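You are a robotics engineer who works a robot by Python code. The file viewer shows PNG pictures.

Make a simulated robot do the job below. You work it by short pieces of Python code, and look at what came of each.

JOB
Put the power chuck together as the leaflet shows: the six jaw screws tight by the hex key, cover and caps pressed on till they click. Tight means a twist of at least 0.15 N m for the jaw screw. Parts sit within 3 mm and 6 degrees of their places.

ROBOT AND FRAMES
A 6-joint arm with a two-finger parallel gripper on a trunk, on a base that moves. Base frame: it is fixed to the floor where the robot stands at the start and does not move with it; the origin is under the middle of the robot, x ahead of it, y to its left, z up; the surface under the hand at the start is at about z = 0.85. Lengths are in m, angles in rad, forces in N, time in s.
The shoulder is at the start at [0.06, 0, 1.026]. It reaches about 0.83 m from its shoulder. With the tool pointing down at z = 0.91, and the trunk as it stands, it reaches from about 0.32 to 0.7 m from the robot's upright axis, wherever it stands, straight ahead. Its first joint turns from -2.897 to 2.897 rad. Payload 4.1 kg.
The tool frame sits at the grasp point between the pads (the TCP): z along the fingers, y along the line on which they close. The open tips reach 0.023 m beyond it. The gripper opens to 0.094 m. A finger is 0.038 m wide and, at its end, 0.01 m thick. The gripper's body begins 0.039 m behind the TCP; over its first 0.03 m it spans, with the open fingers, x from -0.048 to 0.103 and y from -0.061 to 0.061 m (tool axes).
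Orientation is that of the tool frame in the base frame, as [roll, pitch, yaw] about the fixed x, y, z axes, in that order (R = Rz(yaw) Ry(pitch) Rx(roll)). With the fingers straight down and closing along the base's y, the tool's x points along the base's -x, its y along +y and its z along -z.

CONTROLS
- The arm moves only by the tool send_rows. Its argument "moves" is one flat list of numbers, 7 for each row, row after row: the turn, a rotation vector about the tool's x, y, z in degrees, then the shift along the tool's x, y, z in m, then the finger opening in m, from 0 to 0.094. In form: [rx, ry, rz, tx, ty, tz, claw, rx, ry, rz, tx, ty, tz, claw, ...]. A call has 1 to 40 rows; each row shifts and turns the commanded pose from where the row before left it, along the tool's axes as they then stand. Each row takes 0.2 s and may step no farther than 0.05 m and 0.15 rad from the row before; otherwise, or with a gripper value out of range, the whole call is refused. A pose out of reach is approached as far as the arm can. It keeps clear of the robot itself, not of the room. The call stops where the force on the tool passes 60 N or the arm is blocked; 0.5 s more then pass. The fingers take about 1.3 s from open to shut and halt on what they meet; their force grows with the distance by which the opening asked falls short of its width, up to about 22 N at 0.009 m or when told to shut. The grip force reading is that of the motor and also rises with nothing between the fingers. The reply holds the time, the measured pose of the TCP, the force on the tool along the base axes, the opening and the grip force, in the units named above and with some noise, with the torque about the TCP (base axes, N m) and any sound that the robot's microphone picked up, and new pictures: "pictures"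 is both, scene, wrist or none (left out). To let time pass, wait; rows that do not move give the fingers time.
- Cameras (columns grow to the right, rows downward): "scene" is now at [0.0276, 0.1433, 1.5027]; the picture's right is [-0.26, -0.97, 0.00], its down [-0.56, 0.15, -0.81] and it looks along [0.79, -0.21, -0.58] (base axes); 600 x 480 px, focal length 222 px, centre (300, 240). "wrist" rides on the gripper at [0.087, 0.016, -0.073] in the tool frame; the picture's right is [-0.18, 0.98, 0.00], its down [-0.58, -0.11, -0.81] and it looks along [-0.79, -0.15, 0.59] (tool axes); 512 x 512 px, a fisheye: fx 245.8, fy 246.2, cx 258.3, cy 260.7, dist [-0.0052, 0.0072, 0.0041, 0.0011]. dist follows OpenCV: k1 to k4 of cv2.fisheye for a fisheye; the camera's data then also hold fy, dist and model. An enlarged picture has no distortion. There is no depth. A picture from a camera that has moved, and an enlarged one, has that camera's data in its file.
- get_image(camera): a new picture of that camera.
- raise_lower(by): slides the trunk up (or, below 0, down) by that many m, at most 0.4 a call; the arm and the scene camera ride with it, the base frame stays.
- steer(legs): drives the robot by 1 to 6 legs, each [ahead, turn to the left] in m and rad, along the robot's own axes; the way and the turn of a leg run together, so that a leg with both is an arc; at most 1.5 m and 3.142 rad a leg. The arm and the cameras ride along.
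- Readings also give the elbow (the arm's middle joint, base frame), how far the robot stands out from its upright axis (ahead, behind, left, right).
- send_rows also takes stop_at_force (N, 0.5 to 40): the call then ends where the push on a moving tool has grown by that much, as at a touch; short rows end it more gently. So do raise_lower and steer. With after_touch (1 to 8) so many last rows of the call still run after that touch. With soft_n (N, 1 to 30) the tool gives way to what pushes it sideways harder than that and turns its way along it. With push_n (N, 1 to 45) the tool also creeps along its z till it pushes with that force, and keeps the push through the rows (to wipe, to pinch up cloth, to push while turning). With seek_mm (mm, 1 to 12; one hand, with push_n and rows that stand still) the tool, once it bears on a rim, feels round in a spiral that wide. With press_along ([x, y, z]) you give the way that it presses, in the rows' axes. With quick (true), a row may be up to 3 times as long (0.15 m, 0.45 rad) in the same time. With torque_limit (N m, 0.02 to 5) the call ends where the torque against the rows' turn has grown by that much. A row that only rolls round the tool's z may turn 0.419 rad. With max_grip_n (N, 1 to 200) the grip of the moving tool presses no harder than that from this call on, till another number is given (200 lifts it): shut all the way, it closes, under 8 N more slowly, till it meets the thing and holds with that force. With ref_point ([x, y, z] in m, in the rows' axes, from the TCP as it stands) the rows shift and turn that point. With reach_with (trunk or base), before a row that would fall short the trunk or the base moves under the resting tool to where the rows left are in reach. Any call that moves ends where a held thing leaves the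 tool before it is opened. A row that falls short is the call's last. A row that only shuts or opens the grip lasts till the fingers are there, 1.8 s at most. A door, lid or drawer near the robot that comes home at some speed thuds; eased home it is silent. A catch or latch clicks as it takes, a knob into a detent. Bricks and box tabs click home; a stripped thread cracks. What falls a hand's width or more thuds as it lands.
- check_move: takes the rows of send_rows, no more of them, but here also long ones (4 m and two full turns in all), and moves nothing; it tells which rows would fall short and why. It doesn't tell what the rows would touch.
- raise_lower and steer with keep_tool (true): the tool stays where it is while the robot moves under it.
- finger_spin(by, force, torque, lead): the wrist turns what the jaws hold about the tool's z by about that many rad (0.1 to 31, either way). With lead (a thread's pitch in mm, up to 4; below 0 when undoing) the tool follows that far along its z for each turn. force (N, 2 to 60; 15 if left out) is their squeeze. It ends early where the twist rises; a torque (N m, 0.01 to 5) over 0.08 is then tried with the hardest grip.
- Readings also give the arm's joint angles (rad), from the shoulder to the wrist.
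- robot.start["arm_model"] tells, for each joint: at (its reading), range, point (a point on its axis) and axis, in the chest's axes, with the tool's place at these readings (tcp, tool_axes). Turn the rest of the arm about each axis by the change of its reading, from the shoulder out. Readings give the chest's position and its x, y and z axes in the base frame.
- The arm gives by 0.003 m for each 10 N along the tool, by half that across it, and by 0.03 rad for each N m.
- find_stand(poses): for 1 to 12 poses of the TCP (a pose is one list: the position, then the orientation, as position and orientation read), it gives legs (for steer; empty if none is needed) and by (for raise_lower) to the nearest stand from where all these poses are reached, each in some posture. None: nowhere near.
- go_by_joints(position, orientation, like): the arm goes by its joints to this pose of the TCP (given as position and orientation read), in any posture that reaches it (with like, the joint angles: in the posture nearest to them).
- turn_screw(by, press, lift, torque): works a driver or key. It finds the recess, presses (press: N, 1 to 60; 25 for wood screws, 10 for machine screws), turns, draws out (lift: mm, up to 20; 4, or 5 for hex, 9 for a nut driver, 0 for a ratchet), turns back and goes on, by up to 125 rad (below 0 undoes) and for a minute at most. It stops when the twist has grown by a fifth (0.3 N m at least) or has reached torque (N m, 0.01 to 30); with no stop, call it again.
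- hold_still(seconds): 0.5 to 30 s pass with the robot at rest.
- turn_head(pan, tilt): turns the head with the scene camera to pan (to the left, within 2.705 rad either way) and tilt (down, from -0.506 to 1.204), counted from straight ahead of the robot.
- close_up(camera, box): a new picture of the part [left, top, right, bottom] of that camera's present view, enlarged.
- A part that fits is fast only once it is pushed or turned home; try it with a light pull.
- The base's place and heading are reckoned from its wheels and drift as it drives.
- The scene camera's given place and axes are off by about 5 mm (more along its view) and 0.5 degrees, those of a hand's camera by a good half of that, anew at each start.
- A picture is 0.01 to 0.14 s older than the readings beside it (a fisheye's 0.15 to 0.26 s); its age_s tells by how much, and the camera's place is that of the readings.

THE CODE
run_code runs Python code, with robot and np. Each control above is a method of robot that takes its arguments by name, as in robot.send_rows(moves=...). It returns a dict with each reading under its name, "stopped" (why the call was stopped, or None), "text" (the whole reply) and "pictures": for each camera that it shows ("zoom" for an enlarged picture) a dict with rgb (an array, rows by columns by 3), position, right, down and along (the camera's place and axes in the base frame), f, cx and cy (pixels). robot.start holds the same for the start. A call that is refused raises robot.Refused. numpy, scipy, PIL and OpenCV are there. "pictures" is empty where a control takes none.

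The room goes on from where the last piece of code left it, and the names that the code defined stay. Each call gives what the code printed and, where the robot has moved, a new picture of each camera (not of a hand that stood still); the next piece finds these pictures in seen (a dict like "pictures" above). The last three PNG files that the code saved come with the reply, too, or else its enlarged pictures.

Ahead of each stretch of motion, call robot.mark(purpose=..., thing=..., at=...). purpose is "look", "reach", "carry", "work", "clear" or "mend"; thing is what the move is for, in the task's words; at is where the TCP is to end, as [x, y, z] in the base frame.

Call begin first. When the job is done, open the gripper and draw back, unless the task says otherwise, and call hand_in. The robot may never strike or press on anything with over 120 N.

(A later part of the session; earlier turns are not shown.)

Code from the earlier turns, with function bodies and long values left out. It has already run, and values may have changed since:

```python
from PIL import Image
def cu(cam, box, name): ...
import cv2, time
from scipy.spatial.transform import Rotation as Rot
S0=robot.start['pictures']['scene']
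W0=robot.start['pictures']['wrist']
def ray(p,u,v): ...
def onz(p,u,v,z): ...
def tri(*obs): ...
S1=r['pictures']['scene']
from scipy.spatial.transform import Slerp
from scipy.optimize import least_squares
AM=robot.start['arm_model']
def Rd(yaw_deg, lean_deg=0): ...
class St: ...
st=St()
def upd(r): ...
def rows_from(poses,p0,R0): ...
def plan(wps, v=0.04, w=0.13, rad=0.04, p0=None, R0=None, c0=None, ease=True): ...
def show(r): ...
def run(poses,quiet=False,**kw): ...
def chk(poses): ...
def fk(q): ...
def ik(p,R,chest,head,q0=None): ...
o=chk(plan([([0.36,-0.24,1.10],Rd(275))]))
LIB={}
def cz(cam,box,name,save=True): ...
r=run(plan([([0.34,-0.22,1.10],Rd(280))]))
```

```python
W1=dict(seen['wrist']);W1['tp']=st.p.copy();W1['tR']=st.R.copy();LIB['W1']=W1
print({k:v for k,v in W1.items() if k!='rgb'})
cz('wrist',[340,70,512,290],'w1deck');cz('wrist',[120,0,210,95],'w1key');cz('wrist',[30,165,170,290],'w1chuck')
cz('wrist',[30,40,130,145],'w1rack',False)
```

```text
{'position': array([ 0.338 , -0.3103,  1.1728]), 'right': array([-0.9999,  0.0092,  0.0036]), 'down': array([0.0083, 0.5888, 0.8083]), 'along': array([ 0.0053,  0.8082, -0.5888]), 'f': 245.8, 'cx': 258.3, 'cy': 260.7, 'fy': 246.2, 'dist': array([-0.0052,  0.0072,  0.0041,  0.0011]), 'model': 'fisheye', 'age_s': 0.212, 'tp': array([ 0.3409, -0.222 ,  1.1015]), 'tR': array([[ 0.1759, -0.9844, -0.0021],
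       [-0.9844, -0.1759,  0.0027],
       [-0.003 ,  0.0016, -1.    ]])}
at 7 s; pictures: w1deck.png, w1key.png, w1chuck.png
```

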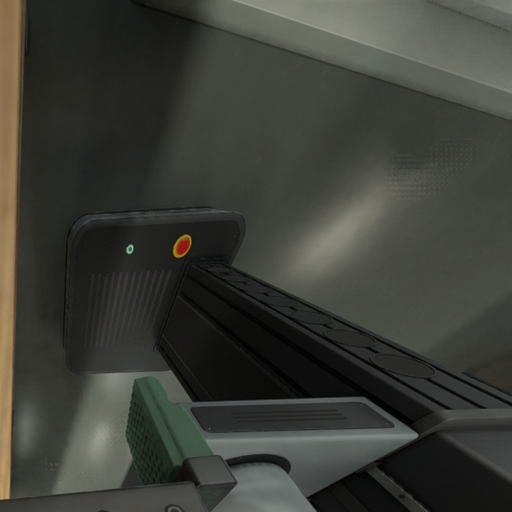

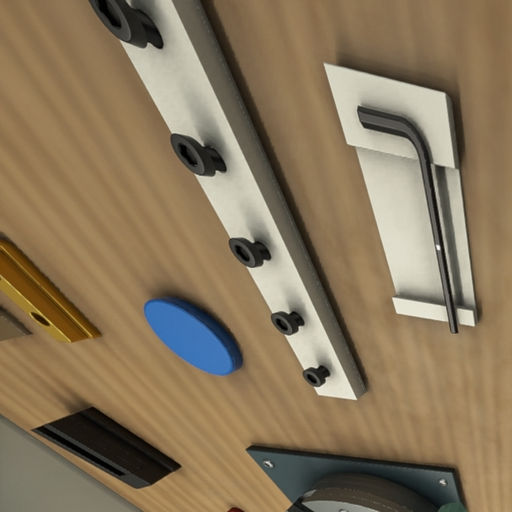

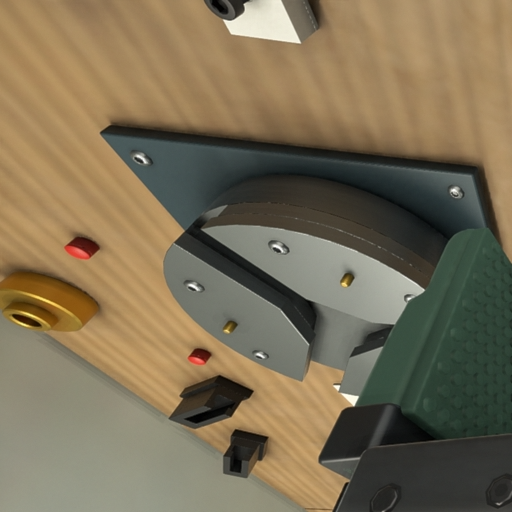

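```python
def onplane(p,u,v,n,c):
    o,d=ray(p,u,v);n=np.array(n,float); return o+d*(c-n@o)/(n@d)
p=LIB['w1deck']
ztop=1.1531-(1.0265-0.8657)
print('top edge',onz(p,416,435,ztop),onz(p,215,434,ztop))
yy=onz(p,416,435,ztop)[1]
print('bottom edge',onplane(p,368,397,[0,1,0],yy),onplane(p,185,403,[0,1,0],yy))
print('base',[onz(p,u,v,z) for z in (.15,.25) for u,v in ((66,240),(68,365),(240,215),(187,265),(158,348))])
print('carriage',onplane(p,416,432,[0,1,0],yy),onplane(p,445,411,[0,1,0],yy))
S2=dict(seen['scene']);LIB['S2']=S2
print(S2['position'], onz(S2,312,326,ztop))
cz('scene',[345,190,425,275],'s2chuck')
```

```text
top edge [-0.094  -0.1252  0.9923] [ 0.1405 -0.1298  0.9923]
bottom edge [-0.1015 -0.1252  0.9206] [ 0.148  -0.1252  0.9295]
base [array([ 0.2567, -0.174 ,  0.15  ]), array([0.2136, 0.2425, 0.15  ]), array([-0.2713, -0.2221,  0.15  ]), array([-0.1689, -0.1094,  0.15  ]), array([-0.1847,  0.1685,  0.15  ]), array([ 0.2646, -0.1873,  0.25  ]), array([0.2258, 0.1884, 0.25  ]), array([-0.2117, -0.2307,  0.25  ]), array([-0.1193, -0.1291,  0.25  ]), array([-0.1336,  0.1217,  0.25  ])]
carriage [-0.0989 -0.1252  0.9874] [-0.172  -0.1252  0.9507]
[0.0127 0.1846 1.603 ] [0.1739 0.1927 0.9923]
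at 7 s; pictures: s2chuck.png
```

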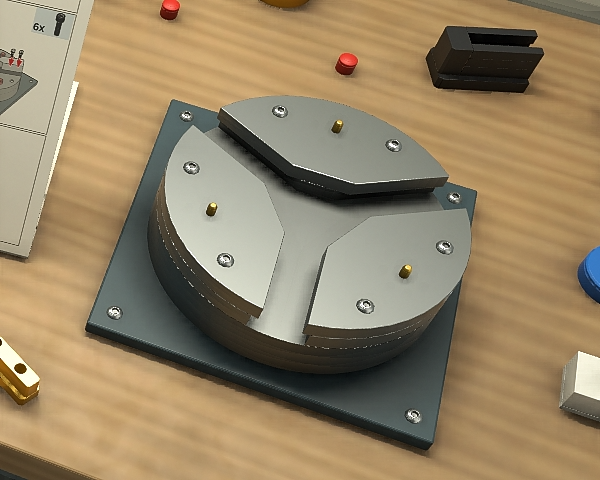

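```python
s=LIB['s2chuck'];w=LIB['w1chuck']
for n,a,b in (('plateBR',(454,197),(141,158)),('plateFR',(414,415),(456,192)),('scrRB',(445,247),(278,247)),('scrBR',(393,145),(194,287)),('scrBL',(280,111),(261,355)),('pinR',(406,266),(345,284)),('pinB',(338,122),(228,330)),('cap2',(347,59),(80,252)),('cap1',(171,5),(198,359)),('corner',(448,178),(175,243)),('corner2',(219,110),(304,381))):
    print(n,*tri((s,*a),(w,*b)))
for n,a in dict(pinL=(212,204),scrLB=(191,167),scrLF=(226,260),scrRF=(366,306),c1=(262,311),c2=(304,332),c3=(283,233),c4=(328,247)).items(): print(n,onz(s,*a,.91))
```

```text
plateBR [ 0.7143 -0.1301  0.8705] [0.0023971319707218257, 0.002397131970721621]
plateFR [ 0.5144 -0.0988  0.8671] [0.002047689346878414, 0.0020476893468783304]
scrRB [ 0.6149 -0.0991  0.9254] [0.0019042823963575902, 0.0019042823963574453]
scrBR [ 0.6991 -0.065   0.9275] [0.0024289426256068492, 0.0024289426256067013]
scrBL [0.7107 0.0155 0.9287] [0.0033315824932841098, 0.003331582493284325]
pinR [ 0.5855 -0.0707  0.9318] [0.002534030656001673, 0.002534030656001572]
pinB [ 0.7045 -0.024   0.9339] [0.0032957430100727133, 0.0032957430100726505]
cap2 [ 0.8421 -0.0493  0.8715] [0.0042224586174651815, 0.0042224586174651425]
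cap1 [0.8688 0.0966 0.873 ] [0.0051553364133139525, 0.005155336413313882]
corner [ 0.6794 -0.1033  0.9253] [0.001799392705161412, 0.0017993927051614851]
corner2 [0.7031 0.0583 0.9267] [0.003087320562285787, 0.0030873205622859268]
pinL [0.6305 0.0531 0.91  ]
scrLB [0.662  0.0703 0.91  ]
scrLF [0.5824 0.0403 0.91  ]
scrRF [ 0.5664 -0.0532  0.91  ]
c1 [0.5451 0.0143 0.91  ]
c2 [ 0.5348 -0.0134  0.91  ]
c3 [0.6162 0.0031 0.91  ]
c4 [ 0.6113 -0.0276  0.91  ]
at 7 s; pictures: none, as the robot has not moved
```

```python
def drive(legs,**kw):
    o0=np.array(st.r['robot x, y, heading']);c0=np.array(st.r['chest position'])
    dp=st.cp-st.p;dR=st.R.T@st.cR
    r=upd(robot.steer(legs=legs,**kw));show(r);print(r['robot x, y, heading'],r['chest position'],r['trunk travel left (down, up)'])
    st.cp=st.p+dp;st.cR=st.R@dR
    return r
robot.mark(purpose='reach',thing='brass hub',at=[0.606,-0.222,1.10])
r=drive([[0.265,0]])
```

```text
t 9.4 p [0.6064, -0.2221, 1.1002] rpy [179.97   0.23 -80.21] F [-0.6, -0.2, 0.0] T [0.02, 0.04, 0.01] w 0.0941 gf 0.2 stop None
[0.265, -0.0012, -0.003] [0.267, -0.0014, 1.1524] [-0.583, 0.007]
at 9 s; pictures: scene, wrist
```

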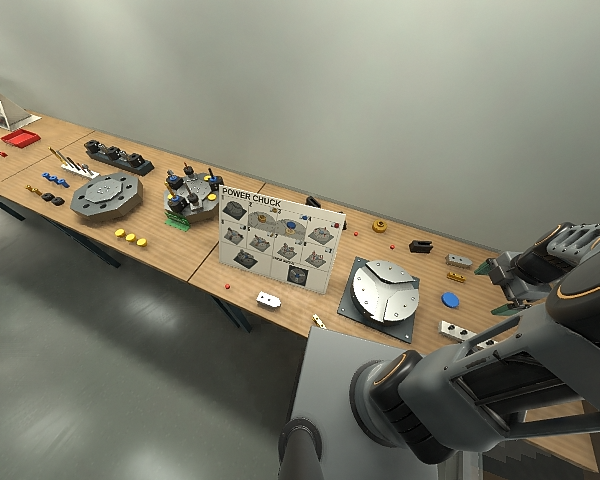

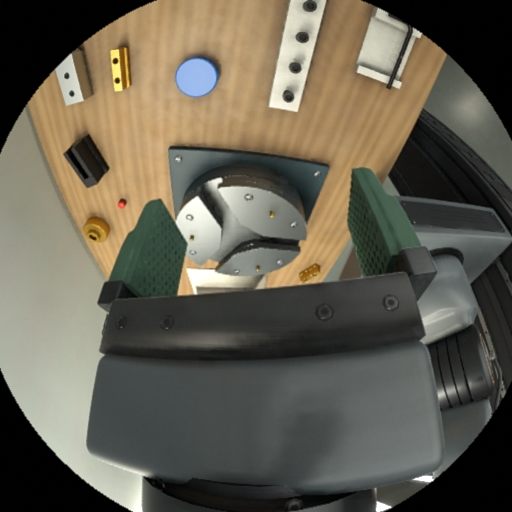

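```python
def keep(name,cam='wrist'):
    p=dict(robot.get_image(camera=cam)['pictures'][cam]);p['tp']=st.p.copy();p['tR']=st.R.copy();p['cam']=cam;p['odo']=np.array(st.r['robot x, y, heading']);LIB[name]=p;return p
keep('W2');keep('S3','scene')
cz('wrist',[165,140,335,300],'w2all');cz('wrist',[175,165,310,285],'w2chuck');cz('scene',[332,252,432,345],'s3chuck')
```

```text
at 9 s; pictures: w2all.png, w2chuck.png, s3chuck.png
```

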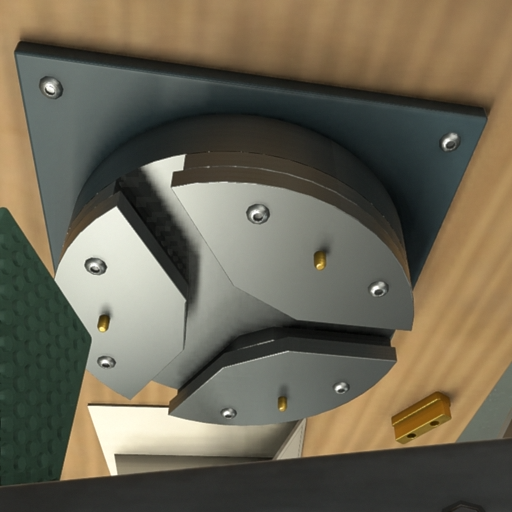

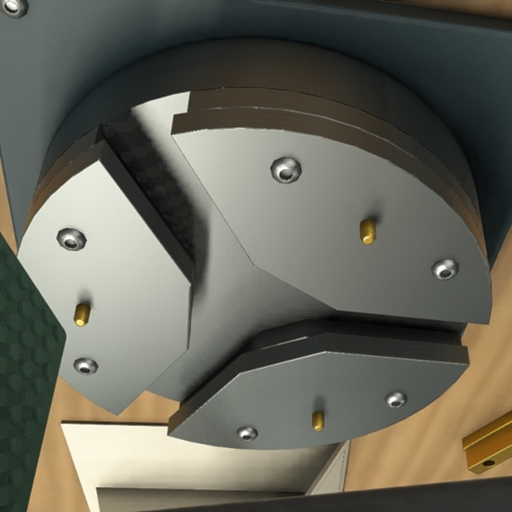

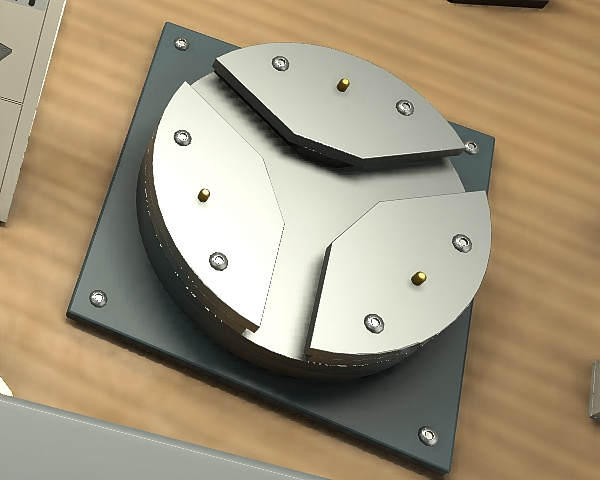

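```python
cz('wrist',[55,130,145,250],'w2hub');cz('scene',[340,205,440,275],'s3hub');cz('wrist',[50,35,230,115],'w2parts')
cz('scene',[405,235,485,315],'s3parts',False);cz('scene',[290,185,360,240],'s3back',False)
```

```text
at 9 s; pictures: w2hub.png, s3hub.png, w2parts.png
```

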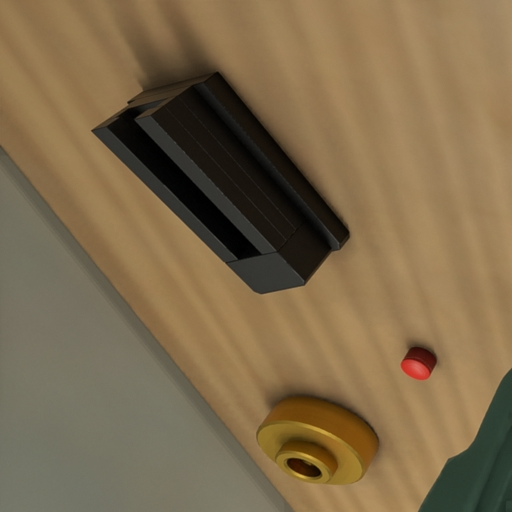

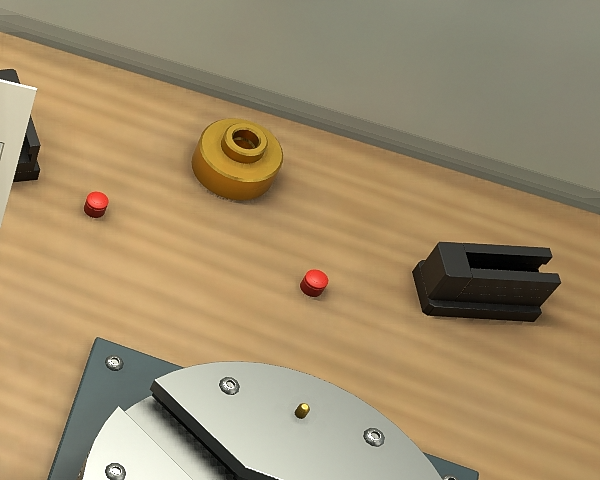

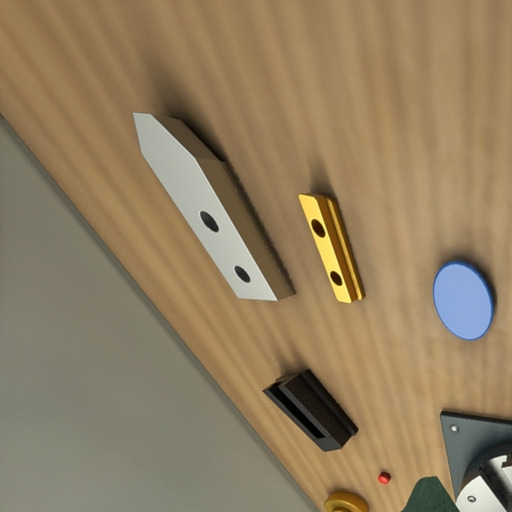

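```python
from scipy.ndimage import map_coordinates, gaussian_filter
CAL={'wrist':np.zeros(6),'scene':np.zeros(6)}
def campose(p,cal=None):
    cal=(cal or CAL)[p.get('cam','scene')]
    Rn=np.array([p['right'],p['down'],p['along']],float).T
    U,_,Vt=np.linalg.svd(Rn);Rn=U@Vt
    return np.array(p['position'])+Rn@cal[:3],Rn@Rot.from_rotvec(cal[3:]).as_matrix()
def proj(p,X,cal=None):
    o,R=campose(p,cal);c=(np.atleast_2d(X)-o)@R
    if 'dist' in p:
        r=np.hypot(c[:,0],c[:,1])+1e-12;th=np.arctan2(r,c[:,2]);k=p['dist'];td=th*(1+k[0]*th**2+k[1]*th**4+k[2]*th**6+k[3]*th**8)
        return np.c_[p['cx']+p['f']*td*c[:,0]/r,p['cy']+p['fy']*td*c[:,1]/r]
    return np.c_[p['cx']+p['f']*c[:,0]/c[:,2],p['cy']+p['f']*c[:,1]/c[:,2]]
def ray(p,u,v,cal=None):
    o,R=campose(p,cal)
    if 'dist' in p:
        K=np.array([[p['f'],0,p['cx']],[0,p['fy'],p['cy']],[0,0,1.]])
        xy=cv2.fisheye.undistortPoints(np.array([[[u,v]]],float),K,np.array(p['dist'],float))[0,0]
    else: xy=np.array([(u-p['cx'])/p['f'],(v-p['cy'])/p['f']])
    d=R@np.r_[xy,1];return o,d/np.linalg.norm(d)
for k in ('W1',): LIB[k]['cam']='wrist'
for k in ('w0key','W1','W2','w2chuck'):
    p=LIB[k];o,R=campose(p);print(k,p['tR'].T@(o-p['tp']),(p['tR'].T@R).T.ravel())
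def rz(a): return Rot.from_euler('z',a).as_matrix()
G=dict(R=.105,a=.0155,ri=.027,H=.92,t1=.010,Hf=.90,b=.02,P=.115,Hp=.862,Ps=.10,rp=.072,Hpin=.931,rs=.088,angs=.49)
SL={'F':np.pi,'L':np.pi/3,'R':-np.pi/3}
def cpt(name,g):
    k=name.split('_')
    if k[0] in('o','i','u','f','w'):   # slot corners: outer top, inner top, lip underside, floor, wide top
        s=1 if k[2]=='+' else -1
        y={'f':g['b'],'w':g['b']}.get(k[0],g['a']);x=g['ri'] if k[0]=='i' else np.sqrt(g['R']**2-y*y)
        z={'u':g['H']-g['t1'],'w':g['H']-g['t1'],'f':g['Hf']}.get(k[0],g['H'])
        return rz(SL[k[1]])@np.array([x,s*y,z])
    if k[0]=='pc': return np.array([int(k[1])*g['P'],int(k[2])*g['P'],g['Hp']])
    if k[0]=='pin': return rz(np.radians(int(k[1])))@np.array([g['rp'],0,g['Hpin']])
OBS={'w2chuck':{'o_R_-':(172,136),'i_R_-':(252,265),'i_F_+':(335,310),'o_F_+':(489,324),'o_R_+':(101,162),'i_R_+':(190,286),'i_L_-':(188,349),'o_L_-':(119,415),'o_L_+':(168,436),'i_L_+':(239,372),'i_F_-':(325,351),'o_F_-':(469,364),'u_R_-':(174,114),'u_R_+':(102,141),'u_F_-':(468,346),'f_R_-':(191,91),'w_R_-':(188,113),'pin_0':(81,320),'pin_-120':(368,238),'pin_120':(318,426)},
's3chuck':{'o_L_-':(215,58),'i_L_-':(294,133),'i_R_+':(363,158),'o_R_+':(465,149),'o_L_+':(187,82),'i_L_+':(263,157),'i_F_-':(284,224),'o_F_-':(259,327),'o_R_-':(486,191),'i_R_-':(380,201),'i_F_+':(331,243),'o_F_+':(311,348),'pc_1_1':(166,22),'pc_1_-1':(495,137),'pc_-1_1':(67,313),'pc_-1_-1':(448,473)},
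'w2all':{'pc_1_-1':(15,52),'pc_-1_-1':(486,116)},
's2chuck':{'o_L_-':(219,110),'o_R_+':(448,178),'o_L_+':(193,126),'o_F_-':(262,307),'o_F_+':(304,326),'o_R_-':(466,209),'i_F_-':(283,233),'i_F_+':(328,247),'pc_1_1':(172,100),'pc_1_-1':(477,191),'pc_-1_1':(86,323),'pc_-1_-1':(432,442)},
'w1chuck':{'o_R_+':(175,243),'o_L_-':(304,381),'o_R_-':(197,229),'pc_1_-1':(101,133),'pc_-1_-1':(474,175),'i_R_+':(307,329)}}
STAND={'w2chuck':1,'s3chuck':1,'w2all':1,'s2chuck':0,'w1chuck':0}
gk=['R','a','ri','H','t1','Hf','b','P','Hp','rp','Hpin']
def toW(c,X): return np.atleast_2d(X)@rz(c[2]).T+np.r_[c[:2],0]
def unpack(x):
    g=dict(G);g.update(zip(gk,x[18:]));return {'wrist':x[:6],'scene':x[6:12]},[x[12:15],x[15:18]],g
def res(x):
    cal,cs,g=unpack(x);o=[]
    for k,ob in OBS.items():
        X=toW(cs[STAND[k]],[cpt(n,g) for n in ob]);o+=list(((proj(LIB[k],X,cal)-np.array(list(ob.values())))/1.0).ravel())
    return np.r_[o,x[:3]/.003,x[3:6]/.005,x[6:9]/.006,x[9:12]/.009,(x[12:14]-x[15:17])/.003,(x[14]-x[17])/.005,(g['Hp']-.862)/.002]
x0=np.r_[np.zeros(12),.63,-.01,-.17,.63,-.01,-.17,[G[k] for k in gk]]
s=least_squares(res,x0,loss='soft_l1',x_scale=.001);cal,cs,g=unpack(s.x)
print(cal,cs,{k:round(float(v),4) for k,v in g.items()},np.sqrt(np.mean(s.fun**2)));print(np.round(s.fun,1))
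```

```text
w0key [ 0.0892  0.0159 -0.072 ] [-0.184   0.9829 -0.0008 -0.5821 -0.1096 -0.8057 -0.792  -0.1478  0.5923]
W1 [ 0.0862  0.0185 -0.0715] [-0.1849  0.9828 -0.0015 -0.5806 -0.1105 -0.8067 -0.7929 -0.1483  0.591 ]
W2 [ 0.0877  0.0154 -0.0719] [-0.1843  0.9829 -0.0018 -0.5817 -0.1105 -0.8059 -0.7923 -0.1474  0.5921]
w2chuck [ 0.0877  0.0154 -0.0719] [-0.1843  0.9829 -0.0018 -0.5817 -0.1105 -0.8059 -0.7923 -0.1474  0.5921]
code18:31: RuntimeWarning: invalid value encountered in sqrt
  y={'f':g['b'],'w':g['b']}.get(k[0],g['a']);x=g['ri'] if k[0]=='i' else np.sqrt(g['R']**2-y*y)
{'wrist': array([ 0.0015,  0.0038, -0.0005,  0.0061, -0.0101,  0.0031]), 'scene': array([ 0.0126, -0.0056, -0.0013, -0.0091, -0.0165, -0.0104])} [array([ 0.6384, -0.01  , -0.1517]), array([ 0.6404, -0.0176, -0.1595])] {'R': 0.1046, 'a': 0.0147, 'ri': 0.034, 'H': 0.9195, 't1': 0.0124, 'Hf': 0.8937, 'b': 0.0208, 'P': 0.1192, 'Hp': 0.8602, 'Ps': 0.1, 'rp': 0.0765, 'Hpin': 0.9269, 'rs': 0.088, 'angs': 0.49} 3.539130442889667
[ -3.9   1.1   1.    0.8   0.6  -0.6  -1.4  -0.6  -2.5   0.4   1.1  -1.6   1.7   0.4   1.9   1.5   2.3  -0.3   3.    1.    1.2   0.1   0.7  -0.4  -2.3   2.
   1.6   0.3  -0.9  -2.3   0.1   0.   -0.1  -0.2   0.2   1.5  -1.6  -1.6   2.3   0.1   3.2  -0.4   1.2   0.3   0.8   1.    3.4  -0.2   0.1  -1.9   0.7   0.7
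   0.4  -0.8  -1.3  -0.7   0.7   0.5  -0.2   1.1   0.9  -1.   -3.5  -0.8   4.4  -1.3   3.8   2.1   0.9  -4.   -0.7   0.2  -0.3   4.   -1.6   1.2  -0.2  -1.8
   0.4  -1.5  -2.3  -0.2  -2.5   4.    0.5   0.   -1.   -0.3  -1.    1.1  -2.8   0.8  -0.6  -0.3   0.3  -0.   -1.5   2.4  -1.6   3.8  -0.7  -1.6  -2.9  -2.7
   4.1  -1.2  -0.3  -1.5  -3.6  -1.2 -27.1 -22.3   0.5   1.3  -0.2   1.2  -2.    0.6   2.1  -0.9  -0.2  -1.   -1.8  -1.2  -0.6   2.6   1.6  -0.9]
at 9 s; pictures: none, as the robot has not moved
```

```python
for i in range(4):
    r=robot.get_image(camera='wrist');p=r['pictures']['wrist'];print(list(r.keys()) if i==0 else '',p['position'],p['right'],p['along'])
for i in range(3):
    r=robot.hold_still(seconds=.5);print(r['position'],r['orientation'],r['joint angles'],r['chest position'],r['robot x, y, heading'],r['contact_force'])
del OBS['w1chuck']['o_R_-']
def res(x):
    cal,cs,g=unpack(x);o=[]
    for k,ob in OBS.items():
        X=toW(cs[STAND[k]],[cpt(n,g) for n in ob]);o+=list(((proj(LIB[k],X,cal)-np.array(list(ob.values())))/1.0).ravel())
    return np.r_[o,x[:3]/.003,x[3:6]/.005,x[6:9]/.006,x[9:12]/.009,(x[12:14]-x[15:17])/.01,(x[14]-x[17])/.02,(g['Hp']-.862)/.003]
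s=least_squares(res,s.x,x_scale=.001);cal,cs,g=unpack(s.x)
print(s.status,s.nfev,cal,cs,{k:round(float(v),4) for k,v in g.items()},np.sqrt(np.mean(s.fun**2)))
i=0
for k,ob in OBS.items():
    print(k,{n:tuple(np.round(s.fun[i+2*j:i+2*j+2],1).tolist()) for j,n in enumerate(ob)});i+=2*len(ob)
```

```text
['stopped', 'text', 'taken', 'pictures'] [ 0.6062 -0.3114  1.1718] [-0.9999  0.0145  0.0031] [ 0.0099  0.808  -0.589 ]
 [ 0.6062 -0.3114  1.1718] [-0.9999  0.0145  0.0031] [ 0.0099  0.808  -0.589 ]
 [ 0.6062 -0.3114  1.1718] [-0.9999  0.0145  0.0031] [ 0.0099  0.808  -0.589 ]
 [ 0.6062 -0.3114  1.1718] [-0.9999  0.0145  0.0031] [ 0.0099  0.808  -0.589 ]
[0.6063, -0.2229, 1.1004] [3.141, 0.004, -1.4] [0.668, 0.113, 0.0, 2.131, 0.002, 0.902, -2.412] [0.2662, -0.0021, 1.1531] [0.2648, -0.0012, -0.003] [0.3, 0.5, -0.3]
[0.6064, -0.2229, 1.1004] [3.141, 0.004, -1.4] [0.668, 0.113, 0.0, 2.131, 0.002, 0.902, -2.412] [0.2662, -0.0021, 1.1531] [0.2647, -0.0012, -0.003] [-0.6, -0.1, 0.0]
[0.6064, -0.2229, 1.1004] [3.141, 0.004, -1.4] [0.668, 0.113, 0.0, 2.131, 0.002, 0.902, -2.412] [0.2662, -0.0021, 1.1531] [0.2647, -0.0012, -0.003] [-0.1, 0.0, -0.4]
2 5 {'wrist': array([ 0.0029,  0.003 , -0.0004,  0.0065, -0.0048,  0.0058]), 'scene': array([ 0.0107, -0.0079, -0.0023, -0.0182, -0.0176, -0.0133])} [array([ 0.6326, -0.0076, -0.1454]), array([ 0.6366, -0.0171, -0.1569])] {'R': 0.1048, 'a': 0.0148, 'ri': 0.033, 'H': 0.9178, 't1': 0.0125, 'Hf': 0.8916, 'b': 0.0207, 'P': 0.1197, 'Hp': 0.8579, 'Ps': 0.1, 'rp': 0.0766, 'Hpin': 0.9252, 'rs': 0.088, 'angs': 0.49} 3.287129673614956
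w2chuck {'o_R_-': (-3.0, 1.6), 'i_R_-': (2.8, 2.6), 'i_F_+': (-1.4, -1.1), 'o_F_+': (-1.3, -1.5), 'o_R_+': (-1.9, 1.2), 'i_R_+': (2.8, 0.4), 'i_L_-': (3.2, -0.4), 'o_L_-': (2.2, 2.2), 'o_L_+': (2.8, 0.2), 'i_L_+': (4.7, 0.1), 'i_F_-': (-0.7, -0.2), 'o_F_-': (0.8, -1.1), 'u_R_-': (-1.6, 2.2), 'u_R_+': (2.0, 0.9), 'u_F_-': (-1.0, -3.1), 'f_R_-': (0.1, 0.0), 'w_R_-': (-0.1, 0.1), 'pin_0': (1.0, 2.3), 'pin_-120': (-1.2, -1.8), 'pin_120': (2.7, -0.2)}
s3chuck {'o_L_-': (4.1, -1.2), 'i_L_-': (3.1, 1.1), 'i_R_+': (-0.4, 0.8), 'o_R_+': (3.9, -0.5), 'o_L_+': (0.7, -2.6), 'i_L_+': (2.3, 1.7), 'i_F_-': (1.0, -2.4), 'o_F_-': (-1.3, -0.7), 'o_R_-': (1.1, 0.6), 'i_R_-': (-1.5, 1.3), 'i_F_+': (1.6, -2.6), 'o_F_+': (-3.4, -0.7), 'pc_1_1': (4.7, -3.1), 'pc_1_-1': (4.3, 1.2), 'pc_-1_1': (0.5, -4.5), 'pc_-1_-1': (-1.6, 0.3)}
w2all {'pc_1_-1': (-1.0, 3.8), 'pc_-1_-1': (-1.7, -0.2)}
s2chuck {'o_L_-': (-0.8, -2.4), 'o_R_+': (0.3, -1.8), 'o_L_+': (-3.1, -0.5), 'o_F_-': (-3.0, 5.6), 'o_F_+': (0.2, 1.7), 'o_R_-': (-1.0, -0.1), 'i_F_-': (-1.2, 0.6), 'i_F_+': (-2.7, 0.4), 'pc_1_1': (-2.1, -1.8), 'pc_1_-1': (0.2, -0.9), 'pc_-1_1': (-3.1, 4.0), 'pc_-1_-1': (-2.0, 5.9)}
w1chuck {'o_R_+': (3.5, 1.7), 'o_L_-': (0.5, -0.3), 'pc_1_-1': (3.1, 1.5), 'pc_-1_-1': (0.1, -0.3), 'i_R_+': (-21.9, -18.8)}
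at 11 s; pictures: scene, wrist
```

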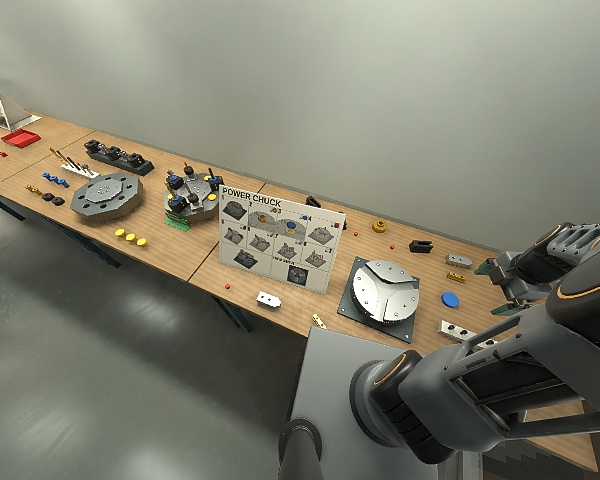

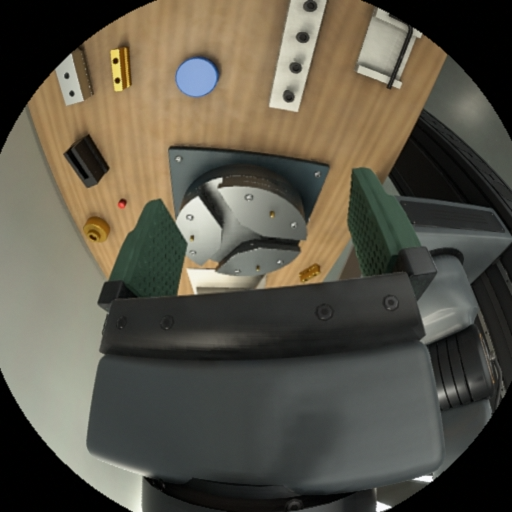

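```python
del OBS['w1chuck']['i_R_+']
s=least_squares(res,s.x,x_scale=.001);cal,cs,g=unpack(s.x)
print(cal,cs,{k:round(float(v),4) for k,v in g.items()},np.sqrt(np.mean(s.fun**2)))
i=0
for k,ob in OBS.items():
    print(k,{n:tuple(np.round(s.fun[i+2*j:i+2*j+2],1).tolist()) for j,n in enumerate(ob)});i+=2*len(ob)
MT=[]
def logmount(r):
    p=robot.get_image(camera='wrist')['pictures']['wrist'];Rt=Rot.from_euler('xyz',r['orientation']).as_matrix()
    Rn=np.array([p['right'],p['down'],p['along']]).T
    MT.append((Rt.T@(p['position']-np.array(r['position'])),Rt.T@Rn));return p
for k in ('w0key','W1','W2'):
    p=LIB[k];Rn=np.array([p['right'],p['down'],p['along']]).T;MT.append((p['tR'].T@(p['position']-p['tp']),p['tR'].T@Rn))
upd(r);logmount(r)
Rt=Rot.from_euler('xyz',robot.start['orientation']).as_matrix();MT.append((Rt.T@(W0['position']-np.array(robot.start['position'])),Rt.T@np.array([W0['right'],W0['down'],W0['along']]).T))
print(np.array([m[0] for m in MT]))
```

```text
{'wrist': array([ 0.0022,  0.0035, -0.0004,  0.0089, -0.0075,  0.0013]), 'scene': array([ 0.0098, -0.0048, -0.0012, -0.0114, -0.0144, -0.0123])} [array([ 0.6372, -0.0098, -0.1492]), array([ 0.6387, -0.0176, -0.1566])] {'R': 0.1046, 'a': 0.0148, 'ri': 0.0342, 'H': 0.9177, 't1': 0.0124, 'Hf': 0.8917, 'b': 0.0206, 'P': 0.1195, 'Hp': 0.858, 'Ps': 0.1, 'rp': 0.0766, 'Hpin': 0.9253, 'rs': 0.088, 'angs': 0.49} 1.6209892839357323
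w2chuck {'o_R_-': (-3.0, 1.0), 'i_R_-': (1.3, 0.4), 'i_F_+': (0.9, -0.8), 'o_F_+': (-1.8, -0.8), 'o_R_+': (-2.0, 0.4), 'i_R_+': (1.0, -1.9), 'i_L_-': (1.5, 0.5), 'o_L_-': (2.0, 1.5), 'o_L_+': (2.7, -0.1), 'i_L_+': (3.1, 1.2), 'i_F_-': (1.5, 0.3), 'o_F_-': (0.2, -0.3), 'u_R_-': (-1.4, 2.0), 'u_R_+': (2.1, 0.4), 'u_F_-': (-1.4, -2.0), 'f_R_-': (0.2, 0.0), 'w_R_-': (-0.2, -0.0), 'pin_0': (0.6, 1.5), 'pin_-120': (-1.6, -1.6), 'pin_120': (2.3, 0.4)}
s3chuck {'o_L_-': (3.4, -0.3), 'i_L_-': (1.1, 0.0), 'i_R_+': (0.8, 0.8), 'o_R_+': (2.8, -0.5), 'o_L_+': (0.1, -1.7), 'i_L_+': (0.5, 0.7), 'i_F_-': (0.4, -0.6), 'o_F_-': (-0.9, -0.8), 'o_R_-': (0.2, 0.5), 'i_R_-': (-0.0, 1.2), 'i_F_+': (1.2, -0.7), 'o_F_+': (-2.8, -0.8), 'pc_1_1': (3.7, -1.6), 'pc_1_-1': (3.0, 1.6), 'pc_-1_1': (0.8, -3.5), 'pc_-1_-1': (-0.7, 0.2)}
w2all {'pc_1_-1': (0.1, 3.6), 'pc_-1_-1': (-1.6, 1.0)}
s2chuck {'o_L_-': (0.0, -2.2), 'o_R_+': (-0.0, -1.9), 'o_L_+': (-2.2, -0.5), 'o_F_-': (-2.2, 3.7), 'o_F_+': (1.0, -0.2), 'o_R_-': (-1.3, -0.4), 'i_F_-': (-1.0, 0.9), 'i_F_+': (-2.5, 0.8), 'pc_1_1': (-1.2, -1.0), 'pc_1_-1': (-0.2, -0.4), 'pc_-1_1': (-1.7, 2.4), 'pc_-1_-1': (-1.7, 4.0)}
w1chuck {'o_R_+': (-0.6, -2.4), 'o_L_-': (-3.4, -3.1), 'pc_1_-1': (-0.2, -3.0), 'pc_-1_-1': (-3.1, -2.2)}
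[[ 0.0892  0.0159 -0.072 ]
 [ 0.0862  0.0185 -0.0715]
 [ 0.0877  0.0154 -0.0719]
 [ 0.087   0.0161 -0.0724]
 [ 0.0892  0.0158 -0.072 ]]
at 11 s; pictures: none, as the robot has not moved
```

```python
def seg(a,b,step=.002,trim=.0015):
    a=np.array(a,float);b=np.array(b,float);L=np.linalg.norm(b-a);return a,b
def sample(a,b,n,trim=.08):
    t=np.linspace(trim,1-trim,n)[:,None];a=np.array(a,float);b=np.array(b,float);d=(b-a)/np.linalg.norm(b-a)
    return np.c_[a+t*(b-a),np.tile(d,(n,1))]
def circ(c,r,n,a0=0,a1=2*np.pi):
    t=a0+(np.arange(n)+.5)/n*(a1-a0);return np.c_[c[0]+r*np.cos(t),c[1]+r*np.sin(t),np.full(n,c[2]),-np.sin(t),np.cos(t),np.zeros(n)]
def xf(E,R,t): return np.c_[E[:,:3]@R.T+t,E[:,3:6]@R.T]
def chuck_edges(g,plate=True,arc=True):
    E=[];xo=np.sqrt(g['R']**2-g['a']**2);al=np.arcsin(g['a']/g['R']);H=g['H']
    for th in SL.values():
        R=rz(th)
        e=[sample([g['ri'],s*g['a'],H],[xo,s*g['a'],H],20) for s in (1,-1)]
        e.append(sample([g['ri'],g['a'],H],rz(2*np.pi/3)@[g['ri'],-g['a'],H],10,.12))
        if arc: e.append(circ([0,0,H],g['R']-.0002,24,al+.03,2*np.pi/3-al-.03))
        E.append(xf(np.vstack(e),R,0))
    if plate:
        for k in range(4): E.append(xf(sample([g['P'],-g['P'],g['Hp']],[g['P'],g['P'],g['Hp']],20,.04),rz(k*np.pi/2),0))
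    return np.vstack(E)
def grad(p,sig=1.0):
    key='_g%.1f'%sig
    if key not in p:
        im=np.sqrt(p['rgb'].astype(float)/255+.01)*255
        p[key]=(np.stack([gaussian_filter(im[...,c],sig,order=(0,1)) for c in range(3)]),np.stack([gaussian_filter(im[...,c],sig,order=(1,0)) for c in range(3)]))
    return p[key]
def findedges(p,E,rng,cal=None,thr=3.,mask=None,sig=1.0):
    uv=proj(p,E[:,:3],cal);t=proj(p,E[:,:3]+1e-4*E[:,3:6],cal)-uv;t/=np.linalg.norm(t,axis=1)[:,None]+1e-12;n=np.c_[-t[:,1],t[:,0]]
    h,w=p['rgb'].shape[:2];ss=np.arange(-rng,rng+.01,.25);P=uv[:,None]+ss[None,:,None]*n[:,None]
    gx,gy=grad(p,sig);m=0
    for c in range(3):
        a=0
        for dt in (-1.5,0,1.5):
            Q=P+dt*t[:,None];co=[Q[...,1]-.5,Q[...,0]-.5]
            a=a+map_coordinates(gx[c],co,order=1)*n[:,:1]+map_coordinates(gy[c],co,order=1)*n[:,1:]
        m=m+(a/3)**2
    m=np.sqrt(m/3);mw=m*np.exp(-.5*(ss/(1.2*rng))**2);k=mw.argmax(1);i=np.arange(len(E))
    ok=(m[i,k]>thr)&(k>0)&(k<len(ss)-1)&(uv[:,0]>4)&(uv[:,0]<w-4)&(uv[:,1]>4)&(uv[:,1]<h-4)
    if mask is not None: ok&=mask
    return ok,uv+ss[k][:,None]*n,n
def hidden_cyl(o,X,c,R,z1):
    t=np.linspace(.002,.15,60)[None,:,None];d=o-X;d/=np.linalg.norm(d,axis=1)[:,None];Q=X[:,None]+t*d[:,None]
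    return ((np.hypot(Q[...,0]-c[0],Q[...,1]-c[1])<R)&(Q[...,2]<z1)).any(1)
def notgreen(p,uv):
    hsv=cv2.cvtColor(p['rgb'],cv2.COLOR_RGB2HSV);m=((hsv[...,0]>50)&(hsv[...,0]<88)&(hsv[...,1]>55)).astype(np.uint8)
    m=cv2.dilate(cv2.morphologyEx(m,cv2.MORPH_OPEN,np.ones((5,5))),np.ones((11,11)));h,w=m.shape
    return m[np.clip(uv[:,1].astype(int),0,h-1),np.clip(uv[:,0].astype(int),0,w-1)]==0
def overlay(p,Es,name,cal=None,sc=2,pts=None,crop=None,gam=1.):
    im=cv2.resize((255*(p['rgb']/255.)**gam).astype(np.uint8),None,fx=sc,fy=sc,interpolation=cv2.INTER_CUBIC)
    cols=[(255,0,0),(0,255,0),(0,255,255),(255,0,255),(255,255,0)]
    for j,E in enumerate(Es if isinstance(Es,list) else [Es]):
        for u,v in proj(p,np.atleast_2d(E)[:,:3],cal):
            if abs(u)<5000 and abs(v)<5000: cv2.circle(im,(int(round((u*sc-.5)*8)),int(round((v*sc-.5)*8))),8,cols[j%5],-1,cv2.LINE_AA,3)
    if crop: im=im[crop[1]*sc:crop[3]*sc,crop[0]*sc:crop[2]*sc]
    Image.fromarray(im).save(name+'.png')
VIEWS={'w2chuck':1,'s3chuck':1,'w2all':1,'s2chuck':0,'w1chuck':0,'s1chuck':0}
x=s.x.copy()
for rng in (6,4,3,2):
    cal,cs,g=unpack(x);M={}
    for k,sd in VIEWS.items():
        p=LIB[k];E=xf(chuck_edges(g),rz(cs[sd][2]),np.r_[cs[sd][:2],0])
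        vis=~hidden_cyl(campose(p,cal)[0],E[:,:3],cs[sd],g['R']+.002,g['H']-.0005)&notgreen(p,proj(p,E[:,:3],cal))
        M[k]=findedges(p,E,rng,cal,mask=vis)
    def rese(x,split=False):
        cal,cs,g=unpack(x);o=[];E0=chuck_edges(g)
        for k,sd in VIEWS.items():
            ok,uv,n=M[k];o.append((((proj(LIB[k],toW(cs[sd],E0[:,:3]),cal)-uv)*n).sum(1))[ok])
        if split: return o
        return np.r_[np.concatenate(o)/1.5,x[:3]/.003,x[3:6]/.005,x[6:9]/.006,x[9:12]/.009,(x[12:14]-x[15:17])/.01,(x[14]-x[17])/.02,(g['Hp']-.862)/.003,(x[[22,23,24,27,28]]-s.x[[22,23,24,27,28]])/.001]
    x=least_squares(rese,x,x_scale=.001,loss='soft_l1',f_scale=1.).x
    print(rng,[(k,len(o),round(float(np.sqrt(np.mean(o**2))),2)) for k,o in zip(VIEWS,rese(x,True))])
cal,cs,g=unpack(x);print(cal,cs,{k:round(float(v),4) for k,v in g.items()})
for k in ('w2chuck','s3chuck'): overlay(LIB[k],xf(chuck_edges(g),rz(cs[1][2]),np.r_[cs[1][:2],0]),'o_'+k,cal)
```

```text
6 [('w2chuck', 227, 1.24), ('s3chuck', 281, 2.06), ('w2all', 253, 1.05), ('s2chuck', 280, 0.56), ('w1chuck', 175, 1.92), ('s1chuck', 277, 0.68)]
4 [('w2chuck', 225, 1.16), ('s3chuck', 275, 1.97), ('w2all', 252, 0.91), ('s2chuck', 281, 0.5), ('w1chuck', 177, 1.49), ('s1chuck', 276, 0.58)]
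3 [('w2chuck', 225, 0.97), ('s3chuck', 244, 1.7), ('w2all', 253, 0.77), ('s2chuck', 281, 0.44), ('w1chuck', 172, 1.23), ('s1chuck', 276, 0.5)]
2 [('w2chuck', 224, 0.74), ('s3chuck', 194, 1.26), ('w2all', 253, 0.62), ('s2chuck', 280, 0.36), ('w1chuck', 156, 0.87), ('s1chuck', 277, 0.43)]
{'wrist': array([ 0.0008,  0.0026, -0.0006,  0.0094, -0.0131,  0.0023]), 'scene': array([ 0.0123,  0.0015,  0.0017, -0.0053, -0.0136, -0.0236])} [array([ 0.6412, -0.0121, -0.1393]), array([ 0.642 , -0.0211, -0.1677])] {'R': 0.1046, 'a': 0.0147, 'ri': 0.0341, 'H': 0.9186, 't1': 0.0124, 'Hf': 0.8917, 'b': 0.0206, 'P': 0.1195, 'Hp': 0.8606, 'Ps': 0.1, 'rp': 0.0766, 'Hpin': 0.9253, 'rs': 0.088, 'angs': 0.49}
at 11 s; pictures: o_w2chuck.png, o_s3chuck.png
```

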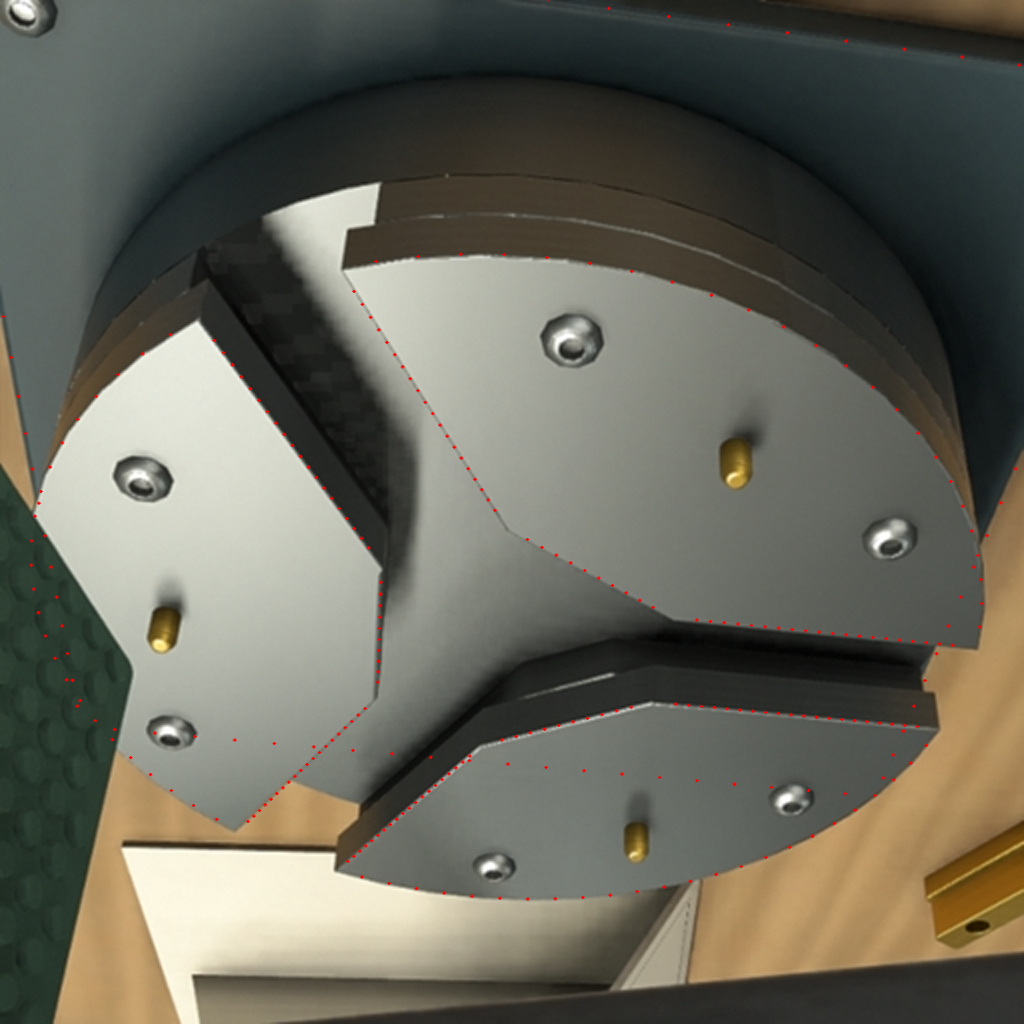

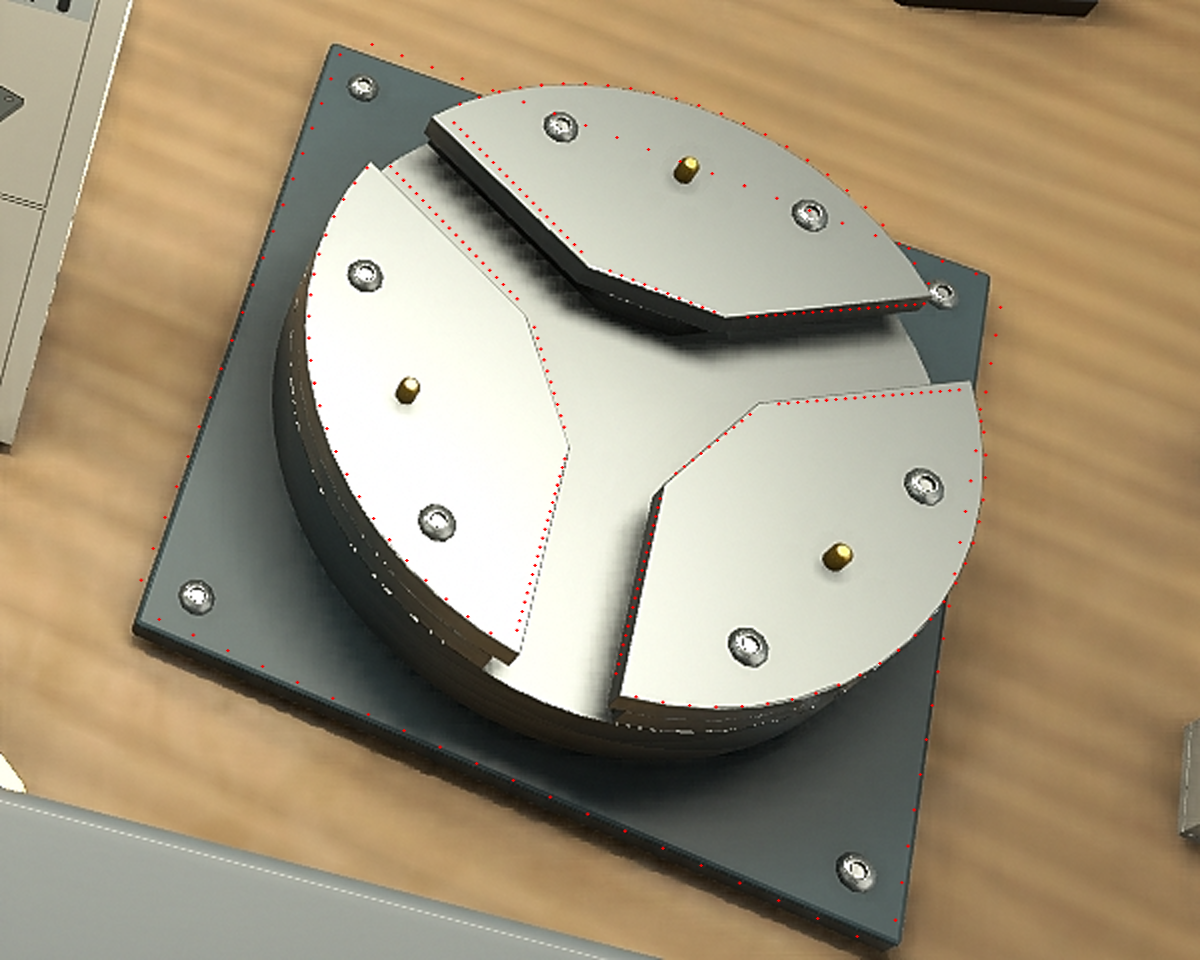

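```python
G.update({k:float(v) for k,v in g.items()})
Z={'wrist':np.zeros(6),'scene':np.zeros(6)}
def fit6(k,c0,E0,cal,rngs=(8,5,3,2,2),visf=None):
    p=LIB[k];x=np.array(c0,float)
    def W(x): 
        R=Rot.from_euler('xyz',[x[4],x[5],x[2]]).as_matrix();return xf(E0-np.r_[0,0,G['H'],0,0,0],R,np.r_[x[:2],G['H']+x[3]])
    for rng in rngs:
        E=W(x);vis=~hidden_cyl(campose(p,cal)[0],E[:,:3],x,G['R']+.003,G['H']+x[3]-.004)&notgreen(p,proj(p,E[:,:3],cal))
        ok,uv,n=findedges(p,E,rng,cal,mask=vis)
        s_=least_squares(lambda x:(((proj(p,W(x)[:,:3],cal)-uv)*n).sum(1))[ok],x,x_scale=.001,loss='soft_l1',f_scale=.5);x=s_.x
    return x,ok.sum(),np.sqrt(np.mean(s_.fun**2))
PN={}
for k,sd in VIEWS.items():
    p=LIB[k];o1,R1=campose(p,cal);o0,R0=campose(p,Z);dR=R0@R1.T;c=o0+dR@(np.r_[cs[sd][:2],G['H']]-o1);e=Rot.from_matrix(dR@rz(cs[sd][2])).as_euler('xyz')
    x6,n,e_=fit6(k,[c[0],c[1],e[2],c[2]-G['H'],e[0],e[1]],chuck_edges(G),Z);PN[k]=x6
    print(k,'xyz',np.r_[x6[:2],G['H']+x6[3]],'rpy deg',np.degrees(x6[[4,5,2]]),n,round(e_,2))
```

```text
w2chuck xyz [ 0.6378 -0.0206  0.9202] rpy deg [ 0.2076 -0.03   -9.4415] 221 0.53
s3chuck xyz [ 0.6361 -0.0151  0.9217] rpy deg [ 0.3211  0.0265 -9.5001] 283 0.42
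w2all xyz [ 0.6379 -0.02    0.9194] rpy deg [ 0.3314  0.0458 -9.3302] 252 0.46
s2chuck xyz [ 0.637  -0.0148  0.9224] rpy deg [ 0.3219 -0.0434 -9.5645] 281 0.3
w1chuck xyz [ 0.6315 -0.0097  0.9219] rpy deg [ 0.8639  0.4136 -7.7089] 180 0.42
s1chuck xyz [ 0.6368 -0.0152  0.922 ] rpy deg [ 0.3122 -0.0928 -9.5652] 277 0.36
at 11 s; pictures: none, as the robot has not moved
```

```python
keep('W2');keep('S3','scene')
cz('wrist',[165,140,335,300],'w2all',False);cz('wrist',[175,165,310,285],'w2chuck',False);cz('scene',[332,252,432,345],'s3chuck',False)
cz('wrist',[55,130,145,250],'w2hub',False);cz('scene',[340,205,440,275],'s3hub',False);cz('wrist',[50,35,230,115],'w2parts',False)
for k in ('w2chuck','w2all','s3chuck'):
    x6,n,e_=fit6(k,PN[k],chuck_edges(G),Z);PN[k]=x6
    print(k,'xyz',np.r_[x6[:2],G['H']+x6[3]],'rpy deg',np.degrees(x6[[4,5,2]]),n,round(e_,2))
VIEWS.pop('w1chuck')
x[:12]=0;x[12:15]=x[15:18]=[.637,-.017,np.radians(-9.5)];x[21]=.921;x[26]=.862
for rng in (12,8,6,4,3,2,2):
    cal,cs,g=unpack(x);M={}
    for k,sd in VIEWS.items():
        p=LIB[k]
        if rng==12:
            x6=PN[k];E=xf(chuck_edges(G)-np.r_[0,0,G['H'],0,0,0],Rot.from_euler('xyz',[x6[4],x6[5],x6[2]]).as_matrix(),np.r_[x6[:2],G['H']+x6[3]]);cc=Z;rr=2;c_=x6;gg=G['H']+x6[3]
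        else: E=xf(chuck_edges(g),rz(cs[sd][2]),np.r_[cs[sd][:2],0]);cc=cal;rr=rng;c_=cs[sd];gg=g['H']
        vis=~hidden_cyl(campose(p,cc)[0],E[:,:3],c_,g['R']+.002,gg-.003)&notgreen(p,proj(p,E[:,:3],cc))
        M[k]=findedges(p,E,rr,cc,mask=vis)
    x=least_squares(rese,x,x_scale=.001,loss='soft_l1',f_scale=.5).x
print([(k,len(o),round(float(np.sqrt(np.mean(o**2))),2)) for k,o in zip(VIEWS,rese(x,True))])
cal,cs,g=unpack(x);print(cal,cs,{k:round(float(v),4) for k,v in g.items()})
```

```text
w2chuck xyz [ 0.6368 -0.0211  0.921 ] rpy deg [ 0.1714 -0.1213 -9.3871] 219 0.53
w2all xyz [ 0.6369 -0.0204  0.9202] rpy deg [ 0.2994 -0.0504 -9.2968] 252 0.48
s3chuck xyz [ 0.6361 -0.0151  0.9217] rpy deg [ 0.3046  0.0231 -9.4959] 283 0.41
[('w2chuck', 221, 0.52), ('s3chuck', 283, 0.38), ('w2all', 251, 0.48), ('s2chuck', 281, 0.28), ('s1chuck', 277, 0.38)]
{'wrist': array([ 0.0001,  0.0009, -0.    ,  0.0029,  0.0004,  0.0024]), 'scene': array([ 0.0023,  0.0004,  0.0005, -0.0027,  0.0022, -0.0036])} [array([ 0.6384, -0.0194, -0.1656]), array([ 0.6366, -0.0202, -0.1642])] {'R': 0.1049, 'a': 0.0148, 'ri': 0.0344, 'H': 0.9197, 't1': 0.0124, 'Hf': 0.8917, 'b': 0.0206, 'P': 0.1197, 'Hp': 0.8615, 'Ps': 0.1, 'rp': 0.0766, 'Hpin': 0.9253, 'rs': 0.088, 'angs': 0.49}
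at 11 s; pictures: 072_zoom.png, 073_zoom.png, 074_zoom.png
```

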